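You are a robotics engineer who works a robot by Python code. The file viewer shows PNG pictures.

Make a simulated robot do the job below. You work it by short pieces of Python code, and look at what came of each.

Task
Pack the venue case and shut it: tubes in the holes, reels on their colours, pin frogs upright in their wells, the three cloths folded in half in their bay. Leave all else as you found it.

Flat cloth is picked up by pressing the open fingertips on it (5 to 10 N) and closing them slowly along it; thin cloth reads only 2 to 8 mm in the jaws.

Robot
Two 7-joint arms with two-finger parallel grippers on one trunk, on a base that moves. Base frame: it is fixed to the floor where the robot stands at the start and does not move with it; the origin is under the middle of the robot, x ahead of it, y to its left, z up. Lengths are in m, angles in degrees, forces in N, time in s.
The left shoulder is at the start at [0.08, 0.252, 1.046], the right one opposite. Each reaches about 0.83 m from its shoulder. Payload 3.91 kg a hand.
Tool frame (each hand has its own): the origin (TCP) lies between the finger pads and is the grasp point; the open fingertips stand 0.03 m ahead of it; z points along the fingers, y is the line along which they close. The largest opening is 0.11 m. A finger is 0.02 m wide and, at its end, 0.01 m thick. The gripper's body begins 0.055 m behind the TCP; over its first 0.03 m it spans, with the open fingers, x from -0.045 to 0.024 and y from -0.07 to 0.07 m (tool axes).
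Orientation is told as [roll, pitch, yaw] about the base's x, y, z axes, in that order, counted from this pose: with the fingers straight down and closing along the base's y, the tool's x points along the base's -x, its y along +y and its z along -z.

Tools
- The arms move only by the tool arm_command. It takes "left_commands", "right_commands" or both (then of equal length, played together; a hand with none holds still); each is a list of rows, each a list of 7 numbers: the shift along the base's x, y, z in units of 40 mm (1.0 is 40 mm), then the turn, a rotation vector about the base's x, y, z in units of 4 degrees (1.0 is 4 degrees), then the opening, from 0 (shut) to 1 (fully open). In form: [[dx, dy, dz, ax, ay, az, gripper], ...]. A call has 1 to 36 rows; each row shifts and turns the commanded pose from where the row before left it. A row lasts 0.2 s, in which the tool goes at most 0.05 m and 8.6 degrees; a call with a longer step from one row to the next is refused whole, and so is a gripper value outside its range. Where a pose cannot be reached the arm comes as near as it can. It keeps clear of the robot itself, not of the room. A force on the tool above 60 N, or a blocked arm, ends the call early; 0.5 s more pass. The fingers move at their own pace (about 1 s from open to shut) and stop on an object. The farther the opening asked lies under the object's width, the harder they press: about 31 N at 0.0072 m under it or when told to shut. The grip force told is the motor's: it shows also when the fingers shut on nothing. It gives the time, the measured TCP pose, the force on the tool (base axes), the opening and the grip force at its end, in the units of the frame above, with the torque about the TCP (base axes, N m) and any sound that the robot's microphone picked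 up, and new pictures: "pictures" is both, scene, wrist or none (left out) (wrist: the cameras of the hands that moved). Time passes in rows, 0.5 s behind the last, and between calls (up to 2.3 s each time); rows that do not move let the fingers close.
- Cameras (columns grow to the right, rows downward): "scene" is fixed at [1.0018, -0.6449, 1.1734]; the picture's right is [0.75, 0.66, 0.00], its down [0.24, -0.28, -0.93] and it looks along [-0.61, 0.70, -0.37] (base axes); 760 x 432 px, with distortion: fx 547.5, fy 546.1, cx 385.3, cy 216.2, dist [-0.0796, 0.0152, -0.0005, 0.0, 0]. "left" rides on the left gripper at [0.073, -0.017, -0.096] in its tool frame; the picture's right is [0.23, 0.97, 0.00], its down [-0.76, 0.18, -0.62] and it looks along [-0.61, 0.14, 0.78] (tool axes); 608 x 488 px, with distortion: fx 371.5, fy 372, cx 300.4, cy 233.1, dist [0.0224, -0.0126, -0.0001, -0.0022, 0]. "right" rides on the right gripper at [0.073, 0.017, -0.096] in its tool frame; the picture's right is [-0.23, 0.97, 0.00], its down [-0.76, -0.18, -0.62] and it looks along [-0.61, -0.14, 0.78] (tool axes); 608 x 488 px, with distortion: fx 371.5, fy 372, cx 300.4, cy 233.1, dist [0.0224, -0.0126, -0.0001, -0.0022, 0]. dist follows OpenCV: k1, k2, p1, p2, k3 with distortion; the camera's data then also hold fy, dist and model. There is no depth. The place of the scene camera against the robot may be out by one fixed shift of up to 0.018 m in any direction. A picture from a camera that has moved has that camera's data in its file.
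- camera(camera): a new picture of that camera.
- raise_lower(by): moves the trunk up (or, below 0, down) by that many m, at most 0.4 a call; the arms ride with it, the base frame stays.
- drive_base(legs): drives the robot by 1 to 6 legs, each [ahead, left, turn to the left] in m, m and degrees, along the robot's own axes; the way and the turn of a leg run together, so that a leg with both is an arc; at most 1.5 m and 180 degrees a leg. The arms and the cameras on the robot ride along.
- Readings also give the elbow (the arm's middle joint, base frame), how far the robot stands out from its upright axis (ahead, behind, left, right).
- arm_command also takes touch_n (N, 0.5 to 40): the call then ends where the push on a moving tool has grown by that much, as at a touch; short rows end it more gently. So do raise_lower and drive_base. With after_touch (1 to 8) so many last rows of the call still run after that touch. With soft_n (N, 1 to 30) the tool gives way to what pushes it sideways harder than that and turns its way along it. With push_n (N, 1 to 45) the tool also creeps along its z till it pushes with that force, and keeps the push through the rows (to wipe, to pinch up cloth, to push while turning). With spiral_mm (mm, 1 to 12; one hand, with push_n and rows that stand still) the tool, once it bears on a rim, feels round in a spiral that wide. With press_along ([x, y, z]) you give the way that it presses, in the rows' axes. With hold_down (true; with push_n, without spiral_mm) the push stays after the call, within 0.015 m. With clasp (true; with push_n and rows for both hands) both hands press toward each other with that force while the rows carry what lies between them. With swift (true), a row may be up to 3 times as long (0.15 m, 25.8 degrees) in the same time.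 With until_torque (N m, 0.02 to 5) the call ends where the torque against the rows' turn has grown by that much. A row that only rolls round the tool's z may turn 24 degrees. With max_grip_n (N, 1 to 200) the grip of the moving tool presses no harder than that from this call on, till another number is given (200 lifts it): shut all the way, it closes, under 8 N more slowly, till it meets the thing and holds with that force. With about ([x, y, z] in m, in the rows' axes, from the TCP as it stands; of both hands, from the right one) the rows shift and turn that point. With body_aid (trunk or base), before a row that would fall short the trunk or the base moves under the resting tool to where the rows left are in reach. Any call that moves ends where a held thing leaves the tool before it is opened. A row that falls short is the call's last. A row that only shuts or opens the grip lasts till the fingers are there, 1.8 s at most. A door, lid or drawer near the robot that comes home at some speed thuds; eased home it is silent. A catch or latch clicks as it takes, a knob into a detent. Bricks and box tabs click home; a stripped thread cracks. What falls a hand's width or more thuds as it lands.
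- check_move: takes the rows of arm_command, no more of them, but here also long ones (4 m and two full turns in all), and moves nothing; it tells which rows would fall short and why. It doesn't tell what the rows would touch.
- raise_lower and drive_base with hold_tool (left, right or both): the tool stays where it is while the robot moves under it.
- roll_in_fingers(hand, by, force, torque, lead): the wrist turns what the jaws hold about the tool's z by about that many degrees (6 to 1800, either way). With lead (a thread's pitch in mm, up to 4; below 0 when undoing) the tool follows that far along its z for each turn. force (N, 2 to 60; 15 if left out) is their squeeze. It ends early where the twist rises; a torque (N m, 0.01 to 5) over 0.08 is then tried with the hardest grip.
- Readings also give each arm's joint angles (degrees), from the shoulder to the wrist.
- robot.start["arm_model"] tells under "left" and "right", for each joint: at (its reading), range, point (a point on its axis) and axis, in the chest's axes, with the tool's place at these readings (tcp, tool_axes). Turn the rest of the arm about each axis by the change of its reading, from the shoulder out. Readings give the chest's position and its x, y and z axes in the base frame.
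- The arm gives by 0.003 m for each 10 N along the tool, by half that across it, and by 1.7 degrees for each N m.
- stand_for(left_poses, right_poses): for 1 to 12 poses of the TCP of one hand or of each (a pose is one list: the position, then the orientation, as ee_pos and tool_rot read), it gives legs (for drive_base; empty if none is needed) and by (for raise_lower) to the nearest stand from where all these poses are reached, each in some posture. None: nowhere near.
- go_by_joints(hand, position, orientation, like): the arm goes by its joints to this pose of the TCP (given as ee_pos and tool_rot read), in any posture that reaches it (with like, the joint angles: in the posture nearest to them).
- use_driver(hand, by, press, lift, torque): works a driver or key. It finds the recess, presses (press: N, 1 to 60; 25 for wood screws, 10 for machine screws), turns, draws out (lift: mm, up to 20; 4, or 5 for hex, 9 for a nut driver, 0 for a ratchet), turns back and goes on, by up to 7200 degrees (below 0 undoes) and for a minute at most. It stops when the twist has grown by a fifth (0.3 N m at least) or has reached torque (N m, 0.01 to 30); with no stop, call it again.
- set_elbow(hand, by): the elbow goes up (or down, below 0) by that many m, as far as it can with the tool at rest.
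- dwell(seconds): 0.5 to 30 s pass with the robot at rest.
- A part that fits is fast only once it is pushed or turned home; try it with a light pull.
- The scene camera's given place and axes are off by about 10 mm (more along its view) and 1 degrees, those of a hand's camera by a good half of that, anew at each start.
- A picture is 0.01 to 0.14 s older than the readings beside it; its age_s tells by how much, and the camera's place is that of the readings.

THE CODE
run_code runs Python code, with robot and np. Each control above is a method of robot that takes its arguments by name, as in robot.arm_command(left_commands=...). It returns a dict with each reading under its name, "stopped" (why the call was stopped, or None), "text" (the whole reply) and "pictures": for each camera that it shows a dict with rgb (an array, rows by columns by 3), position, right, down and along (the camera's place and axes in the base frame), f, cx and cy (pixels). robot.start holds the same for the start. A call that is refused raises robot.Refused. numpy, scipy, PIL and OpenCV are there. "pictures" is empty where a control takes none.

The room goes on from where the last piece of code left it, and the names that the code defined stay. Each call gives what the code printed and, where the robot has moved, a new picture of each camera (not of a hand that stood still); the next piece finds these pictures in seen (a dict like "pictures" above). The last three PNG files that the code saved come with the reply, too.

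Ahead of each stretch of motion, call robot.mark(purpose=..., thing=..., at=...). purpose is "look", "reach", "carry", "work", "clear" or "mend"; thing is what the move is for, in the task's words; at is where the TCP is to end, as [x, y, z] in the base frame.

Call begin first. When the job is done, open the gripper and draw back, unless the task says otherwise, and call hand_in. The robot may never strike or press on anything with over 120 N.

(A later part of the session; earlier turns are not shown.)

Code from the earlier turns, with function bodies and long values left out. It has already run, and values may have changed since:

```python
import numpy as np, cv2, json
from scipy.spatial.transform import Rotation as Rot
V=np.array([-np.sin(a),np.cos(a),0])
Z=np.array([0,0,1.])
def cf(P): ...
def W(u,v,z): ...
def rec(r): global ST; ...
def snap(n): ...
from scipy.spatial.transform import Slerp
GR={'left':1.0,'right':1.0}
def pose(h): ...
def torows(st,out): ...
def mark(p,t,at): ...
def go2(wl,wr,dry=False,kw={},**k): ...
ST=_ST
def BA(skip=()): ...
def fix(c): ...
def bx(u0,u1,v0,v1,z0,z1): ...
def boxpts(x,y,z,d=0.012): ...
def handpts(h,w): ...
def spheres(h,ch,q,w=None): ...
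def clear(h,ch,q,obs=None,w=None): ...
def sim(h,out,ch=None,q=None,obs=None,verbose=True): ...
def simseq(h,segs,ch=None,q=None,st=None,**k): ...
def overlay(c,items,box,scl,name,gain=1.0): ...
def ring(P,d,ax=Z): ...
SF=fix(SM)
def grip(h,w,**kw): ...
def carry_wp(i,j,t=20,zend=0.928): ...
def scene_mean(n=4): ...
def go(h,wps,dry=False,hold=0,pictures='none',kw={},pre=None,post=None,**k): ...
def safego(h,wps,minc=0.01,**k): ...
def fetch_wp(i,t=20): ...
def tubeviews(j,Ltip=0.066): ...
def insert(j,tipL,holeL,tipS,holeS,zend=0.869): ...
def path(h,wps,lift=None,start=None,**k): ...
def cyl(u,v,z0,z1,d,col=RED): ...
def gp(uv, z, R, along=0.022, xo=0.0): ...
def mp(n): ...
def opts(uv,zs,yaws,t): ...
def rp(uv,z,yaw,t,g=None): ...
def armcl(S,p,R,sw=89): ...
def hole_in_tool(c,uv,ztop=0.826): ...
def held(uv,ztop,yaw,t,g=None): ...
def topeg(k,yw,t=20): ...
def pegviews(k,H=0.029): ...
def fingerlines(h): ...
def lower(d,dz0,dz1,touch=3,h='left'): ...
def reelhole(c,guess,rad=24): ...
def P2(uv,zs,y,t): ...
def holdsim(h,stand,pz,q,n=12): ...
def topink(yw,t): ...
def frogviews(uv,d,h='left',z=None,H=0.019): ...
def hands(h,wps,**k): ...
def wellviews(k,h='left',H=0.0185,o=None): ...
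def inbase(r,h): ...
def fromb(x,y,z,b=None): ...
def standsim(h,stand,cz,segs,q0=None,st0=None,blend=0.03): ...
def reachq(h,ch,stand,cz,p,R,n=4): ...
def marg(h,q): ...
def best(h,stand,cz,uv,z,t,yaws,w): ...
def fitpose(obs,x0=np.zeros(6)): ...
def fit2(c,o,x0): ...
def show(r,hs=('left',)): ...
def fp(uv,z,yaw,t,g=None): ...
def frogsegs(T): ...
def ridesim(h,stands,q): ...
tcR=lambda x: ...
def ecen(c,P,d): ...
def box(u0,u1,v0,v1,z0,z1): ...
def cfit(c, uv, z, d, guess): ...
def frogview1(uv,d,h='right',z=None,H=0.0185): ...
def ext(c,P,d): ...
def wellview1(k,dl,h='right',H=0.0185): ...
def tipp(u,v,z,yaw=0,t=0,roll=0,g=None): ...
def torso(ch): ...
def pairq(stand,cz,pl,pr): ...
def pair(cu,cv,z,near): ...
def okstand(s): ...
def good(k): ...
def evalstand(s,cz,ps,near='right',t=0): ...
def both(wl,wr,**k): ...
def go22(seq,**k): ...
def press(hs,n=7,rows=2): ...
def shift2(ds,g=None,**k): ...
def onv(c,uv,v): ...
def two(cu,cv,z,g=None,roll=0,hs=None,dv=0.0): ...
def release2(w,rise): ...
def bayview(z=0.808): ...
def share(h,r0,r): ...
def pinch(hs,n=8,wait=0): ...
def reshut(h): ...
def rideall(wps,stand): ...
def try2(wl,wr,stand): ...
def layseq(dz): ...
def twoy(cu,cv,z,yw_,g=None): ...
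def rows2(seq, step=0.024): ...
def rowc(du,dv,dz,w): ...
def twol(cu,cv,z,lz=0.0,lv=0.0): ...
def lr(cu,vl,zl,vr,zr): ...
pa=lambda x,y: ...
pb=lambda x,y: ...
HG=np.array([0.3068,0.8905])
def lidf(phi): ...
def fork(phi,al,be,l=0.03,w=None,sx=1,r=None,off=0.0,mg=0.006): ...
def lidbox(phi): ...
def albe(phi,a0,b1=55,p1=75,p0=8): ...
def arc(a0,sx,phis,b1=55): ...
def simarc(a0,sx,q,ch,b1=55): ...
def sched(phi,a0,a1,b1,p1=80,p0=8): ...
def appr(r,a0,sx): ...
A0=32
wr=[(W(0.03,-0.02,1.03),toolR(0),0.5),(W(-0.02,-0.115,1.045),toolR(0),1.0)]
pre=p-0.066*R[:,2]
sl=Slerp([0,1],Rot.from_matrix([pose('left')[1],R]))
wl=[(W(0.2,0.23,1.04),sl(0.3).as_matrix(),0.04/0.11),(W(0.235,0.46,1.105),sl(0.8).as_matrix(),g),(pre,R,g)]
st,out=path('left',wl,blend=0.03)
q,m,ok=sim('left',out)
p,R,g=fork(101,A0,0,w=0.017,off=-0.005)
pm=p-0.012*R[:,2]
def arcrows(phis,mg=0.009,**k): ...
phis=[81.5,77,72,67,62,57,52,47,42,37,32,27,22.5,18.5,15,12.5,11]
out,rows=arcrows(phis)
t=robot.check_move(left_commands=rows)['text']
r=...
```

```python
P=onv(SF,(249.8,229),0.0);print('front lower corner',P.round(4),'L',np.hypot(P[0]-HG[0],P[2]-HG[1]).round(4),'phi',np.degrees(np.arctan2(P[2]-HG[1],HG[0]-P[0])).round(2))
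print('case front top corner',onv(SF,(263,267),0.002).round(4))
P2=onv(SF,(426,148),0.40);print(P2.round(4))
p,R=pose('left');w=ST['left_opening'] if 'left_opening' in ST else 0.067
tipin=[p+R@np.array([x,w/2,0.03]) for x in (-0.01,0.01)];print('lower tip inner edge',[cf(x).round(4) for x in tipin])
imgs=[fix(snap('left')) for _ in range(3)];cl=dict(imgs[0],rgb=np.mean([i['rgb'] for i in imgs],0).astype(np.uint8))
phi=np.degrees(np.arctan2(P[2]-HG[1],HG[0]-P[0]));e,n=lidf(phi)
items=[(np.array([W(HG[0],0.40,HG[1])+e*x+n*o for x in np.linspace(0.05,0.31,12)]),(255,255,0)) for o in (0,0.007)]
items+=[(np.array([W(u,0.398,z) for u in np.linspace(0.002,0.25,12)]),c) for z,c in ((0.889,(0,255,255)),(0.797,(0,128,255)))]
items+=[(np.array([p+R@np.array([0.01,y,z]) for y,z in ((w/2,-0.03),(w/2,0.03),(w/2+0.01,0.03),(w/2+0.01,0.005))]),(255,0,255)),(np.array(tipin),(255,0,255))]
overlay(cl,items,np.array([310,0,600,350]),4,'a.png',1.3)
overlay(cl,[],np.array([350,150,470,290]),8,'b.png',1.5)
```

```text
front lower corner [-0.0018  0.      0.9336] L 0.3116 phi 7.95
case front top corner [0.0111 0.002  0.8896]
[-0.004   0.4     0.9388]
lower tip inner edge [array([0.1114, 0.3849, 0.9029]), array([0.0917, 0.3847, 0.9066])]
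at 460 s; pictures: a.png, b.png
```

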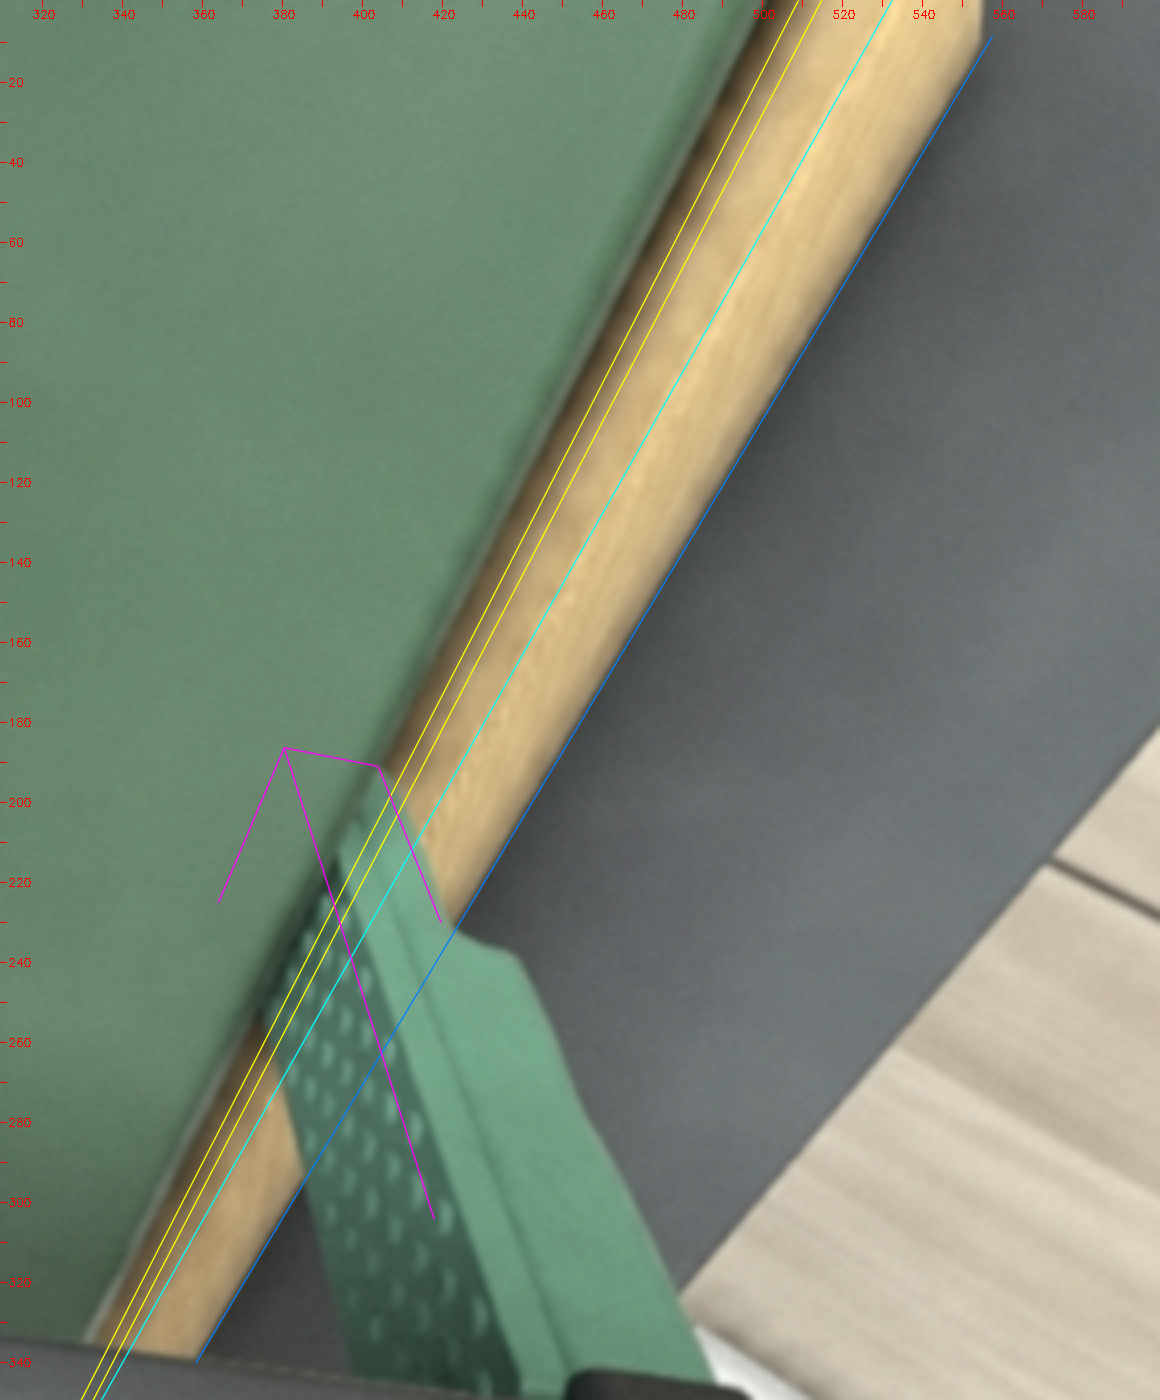

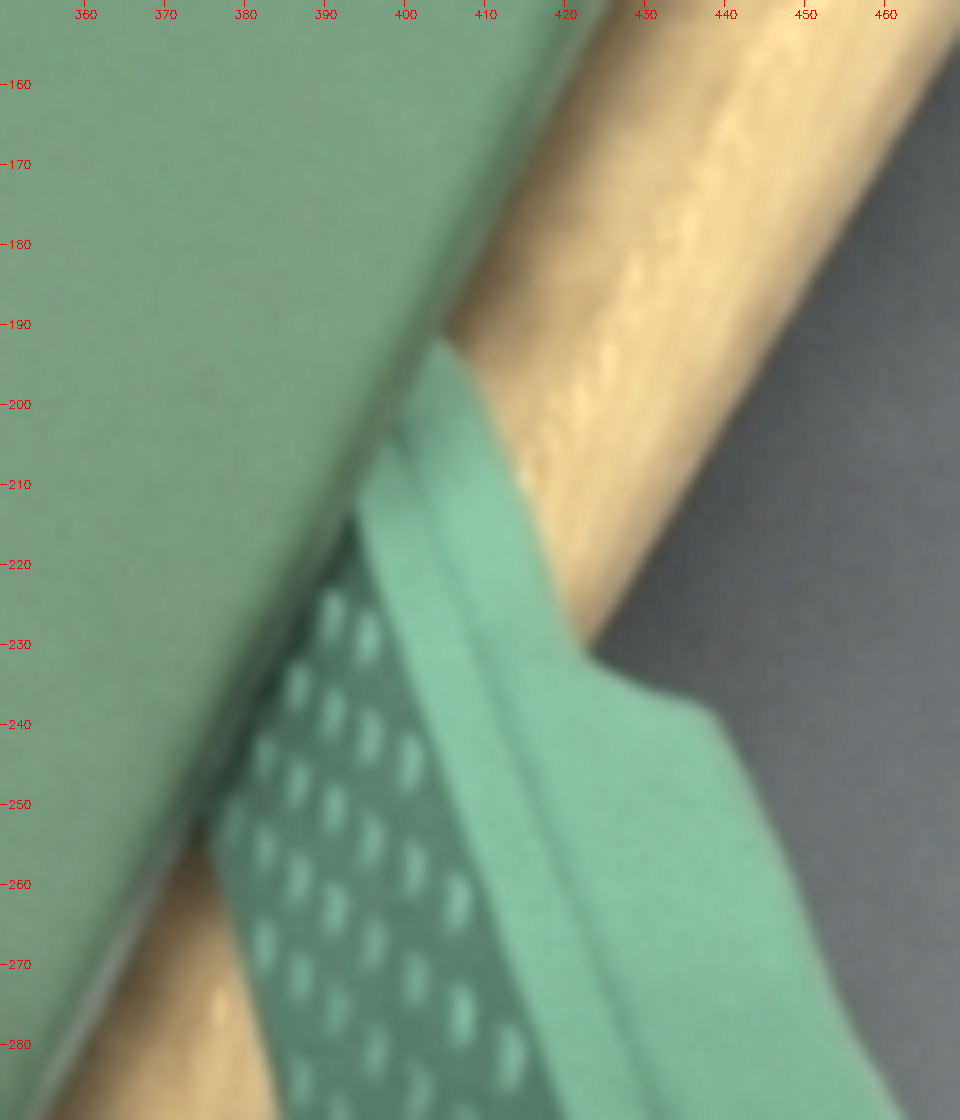

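```python
def tipway(vt,zt,phi,w=0.067):
    _,R,_=fork(phi,0,55);return W(0.1015,vt,zt)-R@np.array([0,w/2,0.03]),R,w/0.11
way=[(0.3849,0.9015,9),(0.385,0.8982,6.5),(0.3865,0.8965,4.5),(0.389,0.8956,3),(0.391,0.895,2),(0.3925,0.894,1.5),(0.394,0.8929,1),(0.3955,0.8919,1),(0.397,0.891,1),(0.399,0.8902,1),(0.402,0.8898,1),(0.406,0.8905,1)]
out=[tipway(*x) for x in way];rows=torows(pose('left'),out);t=robot.check_move(left_commands=rows)['text'];print(t,np.round(rows[0],3))
if 'every row' in t:
    mark('work','lid of the venue case',out[-1][0])
    r=rec(robot.arm_command(left_commands=rows,touch_n=15,pictures='none'));GR['left']=rows[-1][6];show(r,('left',));print([l for l in r['text'].split('\n') if 'sound' in l.lower() or 'thud' in l.lower() or 'click' in l.lower()])
    sm=scene_mean(5)['rgb'];overlay(dict(SF,rgb=sm),[],np.array([240,100,640,432]),3,'a.png',1.4)
```

```text
every row is in reach [-0.028 -0.036 -0.084  0.471 -0.307 -0.197  0.609]
stopped stopped in row 8 (left hand): the force on the tool changed by as much as was asked; the commanded pose now lies on the row's line, as far along as the tool got t 462.1
left case [0.1021 0.3806 0.9418] rot [-34.8, 1.2, 8.7] F [-0.9, 6.3, 1.1] T [0.15, 0.05, 0.0] w 0.068 g 1.9 mean None
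   q [90.9, 114.2, -84.0, 134.8, 119.7, -54.2, 22.3] elbow [-0.142   0.6434  1.199 ]
base [ -0.2664   0.0876 -16.1   ] chest z 1.1589 out [0.4, 0.29, 0.63, 0.5]
  + stops so far: 5
[]
at 462 s; pictures: scene, left, a.png
```

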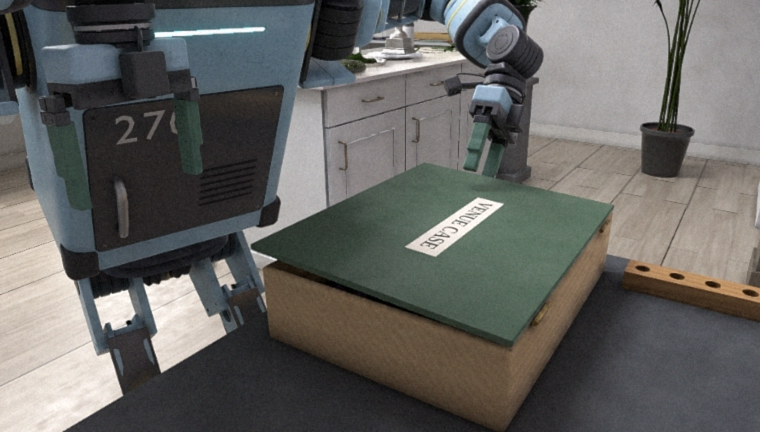

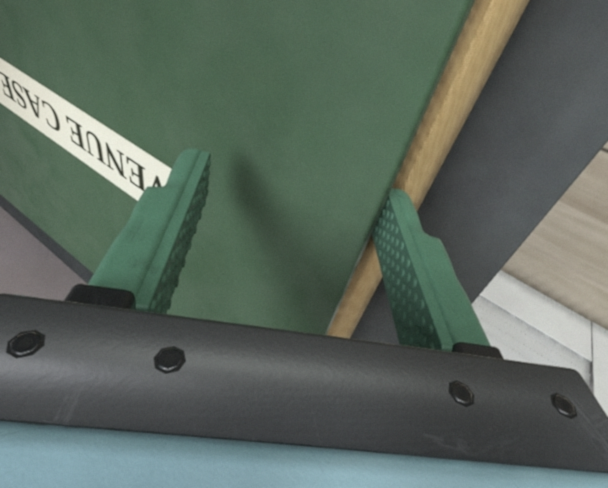

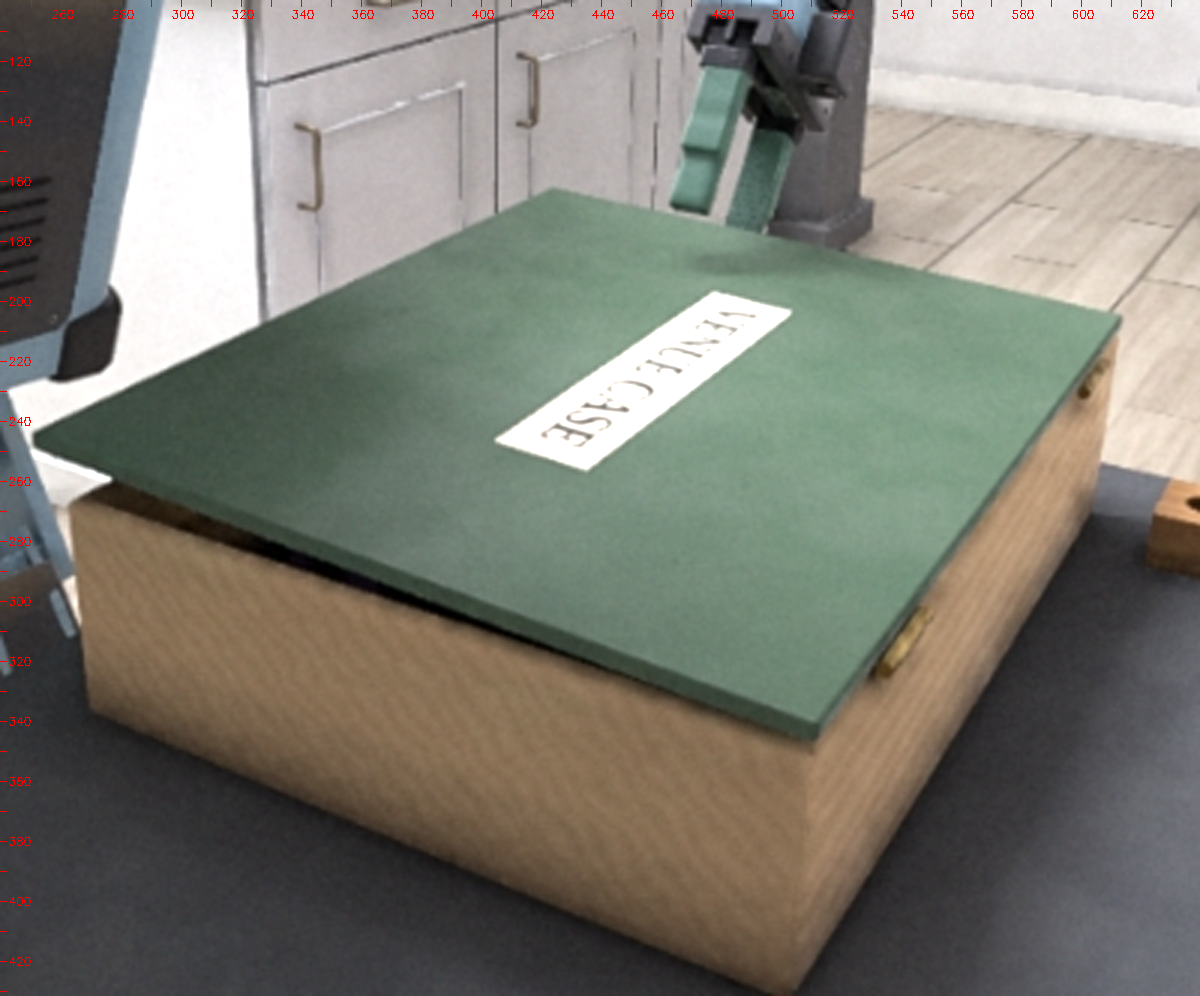

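```python
rows=[rowc(0,dv,dz,0.067) for dv,dz in [(0.0012,0.0),(0.001,-0.0005),(0.001,-0.0007),(0.001,-0.0007),(0.001,-0.0007),(0.001,-0.0007),(0.0012,-0.0008),(0.0015,-0.0008),(0.002,-0.0005)]]
mark('work','lid of the venue case',pose('left')[0]+0.011*V-0.0054*Z)
r=rec(robot.arm_command(left_commands=rows,touch_n=12,pictures='none'));show(r,('left',));print([l for l in r['text'].split('\n') if 'sound' in l.lower() or 'thud' in l.lower() or 'click' in l.lower() or 'hear' in l.lower()])
sm=scene_mean(5)['rgb'];overlay(dict(SF,rgb=sm),[],np.array([240,100,640,432]),3,'a.png',1.4)
```

```text
stopped stopped in row 9 (left hand): the force on the tool changed by as much as was asked; the commanded pose now lies on the row's line, as far along as the tool got t 464.6
left case [0.1024 0.3863 0.9369] rot [-35.0, 1.0, 8.5] F [0.9, 1.5, 0.6] T [0.01, 0.09, -0.12] w 0.0675 g 0.2 mean None
   q [90.6, 114.6, -85.0, 133.8, 120.4, -53.9, 19.8] elbow [-0.1433  0.6433  1.1989]
base [ -0.2664   0.0875 -16.2   ] chest z 1.1589 out [0.4, 0.29, 0.63, 0.5]
  + heard: thud
  + stops so far: 5
['heard: thud']
at 465 s; pictures: scene, left, a.png
```

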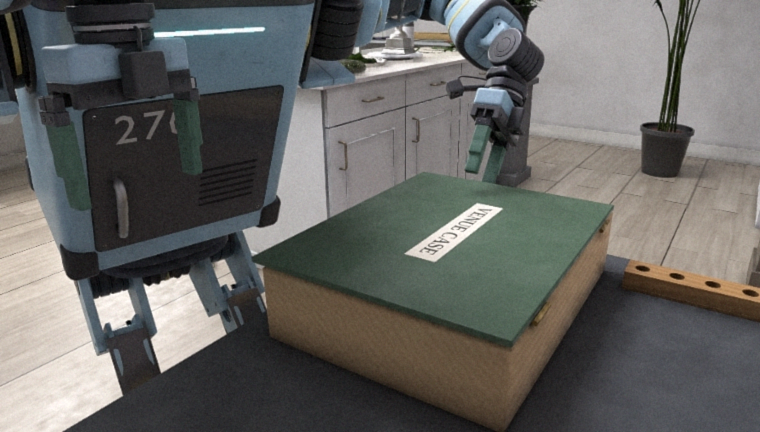

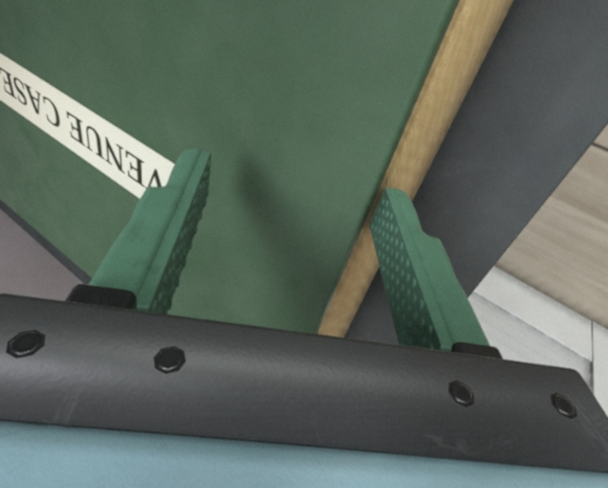

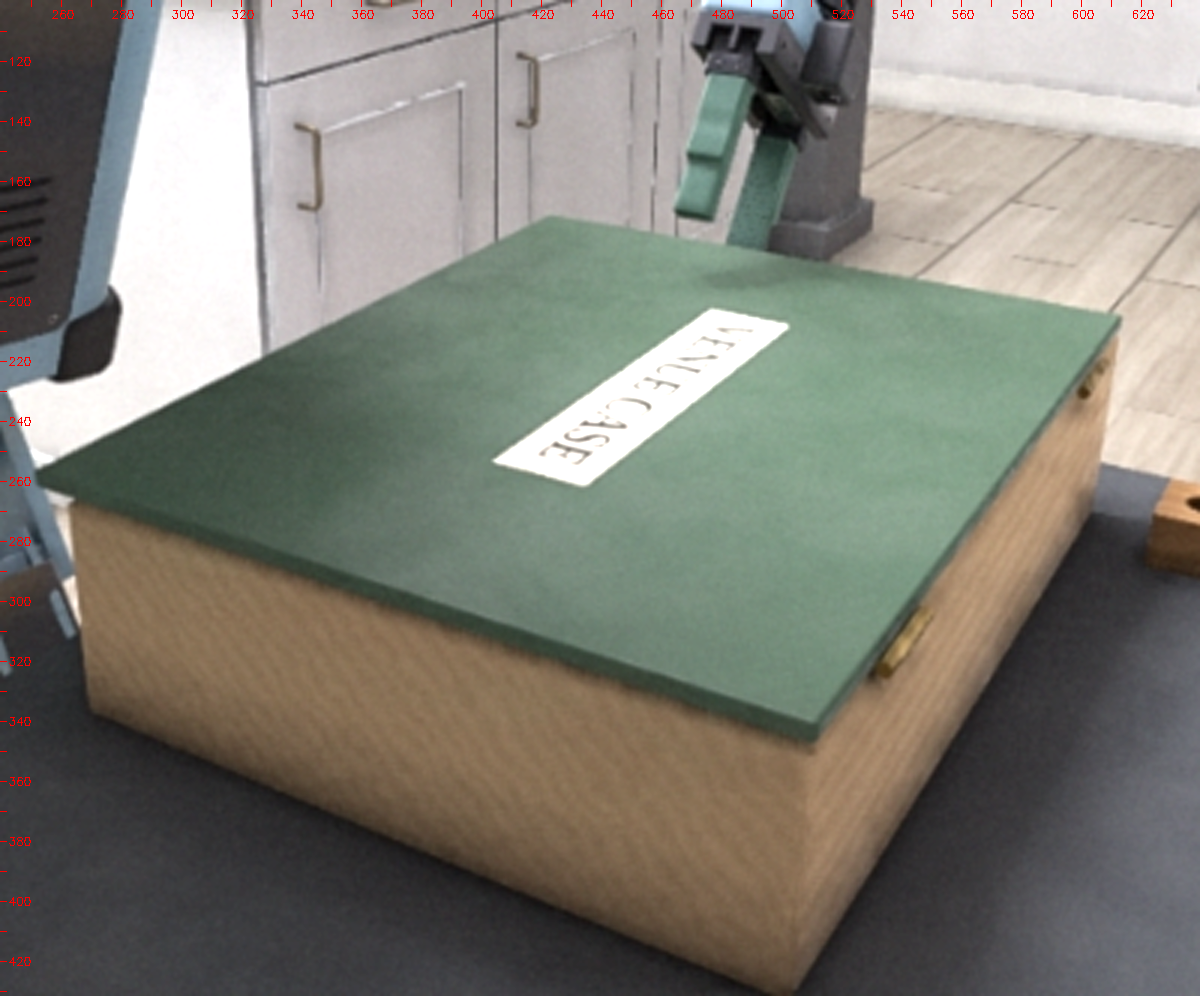

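```python
p,R=pose('left')
wl=[(p+0.015*V+0.008*Z,R,0.07/0.11),(W(0.105,0.455,1.02),R,1.0),(W(0.10,0.48,1.06),R,1.0)]
ok,m=go('left',wl,blend=0.015,vmax=0.03,dry=True)
if ok:
    mark('clear','lid of the venue case',wl[-1][0])
    r=go('left',wl,blend=0.015,vmax=0.03)
sm=scene_mean(6)['rgb'];overlay(dict(SF,rgb=sm),[],np.array([240,230,340,300]),10,'a.png',1.6)
for k,uv in dict(front=(253,262.5),mid=(400,311),rear=(511,347)).items(): print(k,onv(SF,uv,0.0).round(4))
```

```text
sim ok True lid,case,tab,wall,other [0.173 0.017 0.098 0.437 0.043 0.148 0.789] at [0 0 0 3 0 0 0] of 7 q [ 97. 125. -69. 120. 136. -82.  11.] sw 84
7 rows every row is in reach
stopped None t 466.4
left case [0.0999 0.4799 1.0594] rot [-34.9, 1.2, 9.1] F [0.6, 0.5, 0.2] T [-0.06, 0.03, -0.08] w 0.1098 g 0.0 mean None
   q [96.3, 124.8, -69.2, 120.7, 136.2, -81.7, 11.8] elbow [-0.2032  0.6334  1.2161]
base [ -0.2664   0.0874 -16.2   ] chest z 1.1597 out [0.4, 0.28, 0.66, 0.5]
  + stops so far: 5
front [-0.0023  0.      0.8924]
mid [0.1926 0.     0.8933]
rear [0.3028 0.     0.8937]
at 466 s; pictures: scene, left, a.png
```

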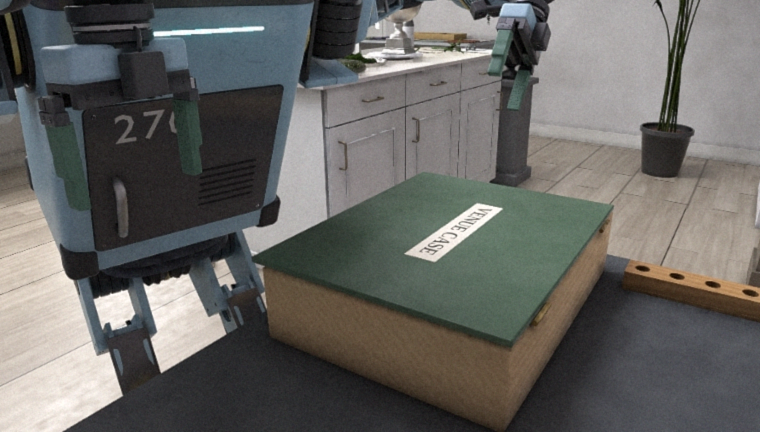

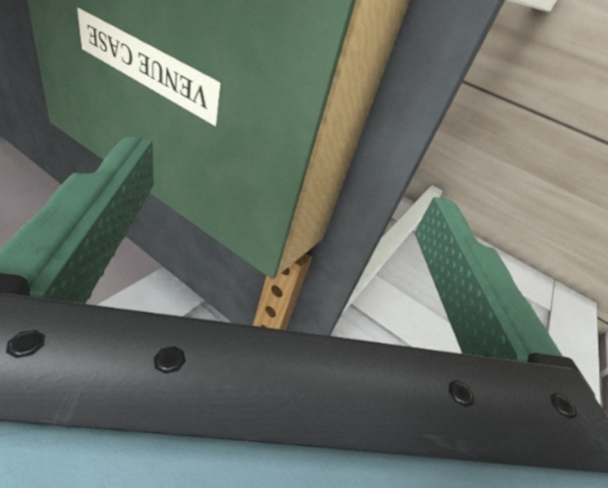

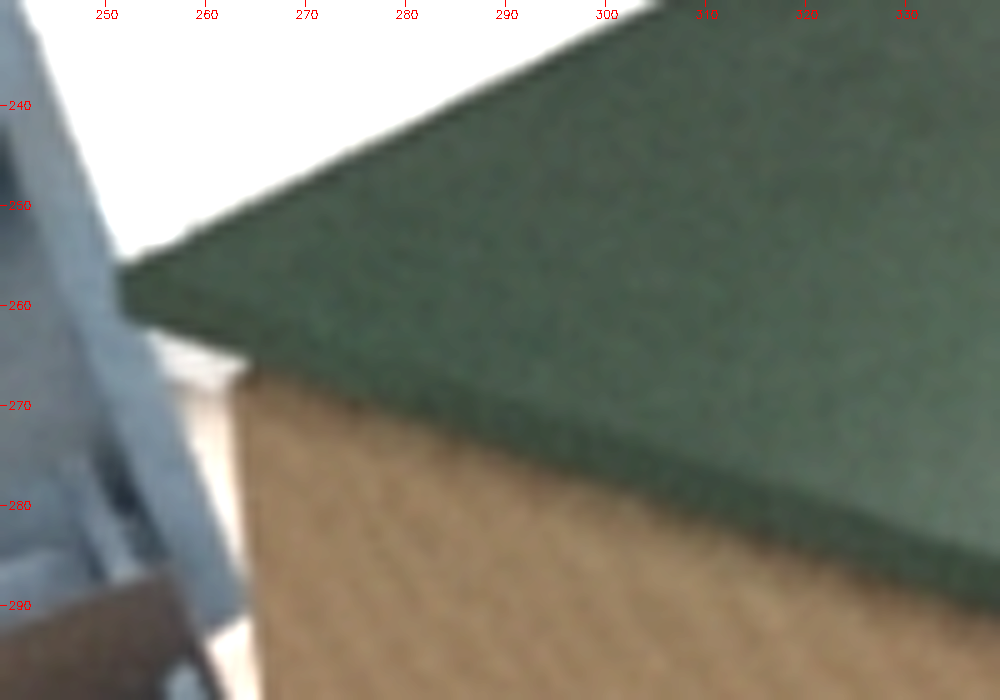

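Request:
hand_in()

```text
Handed in.
```

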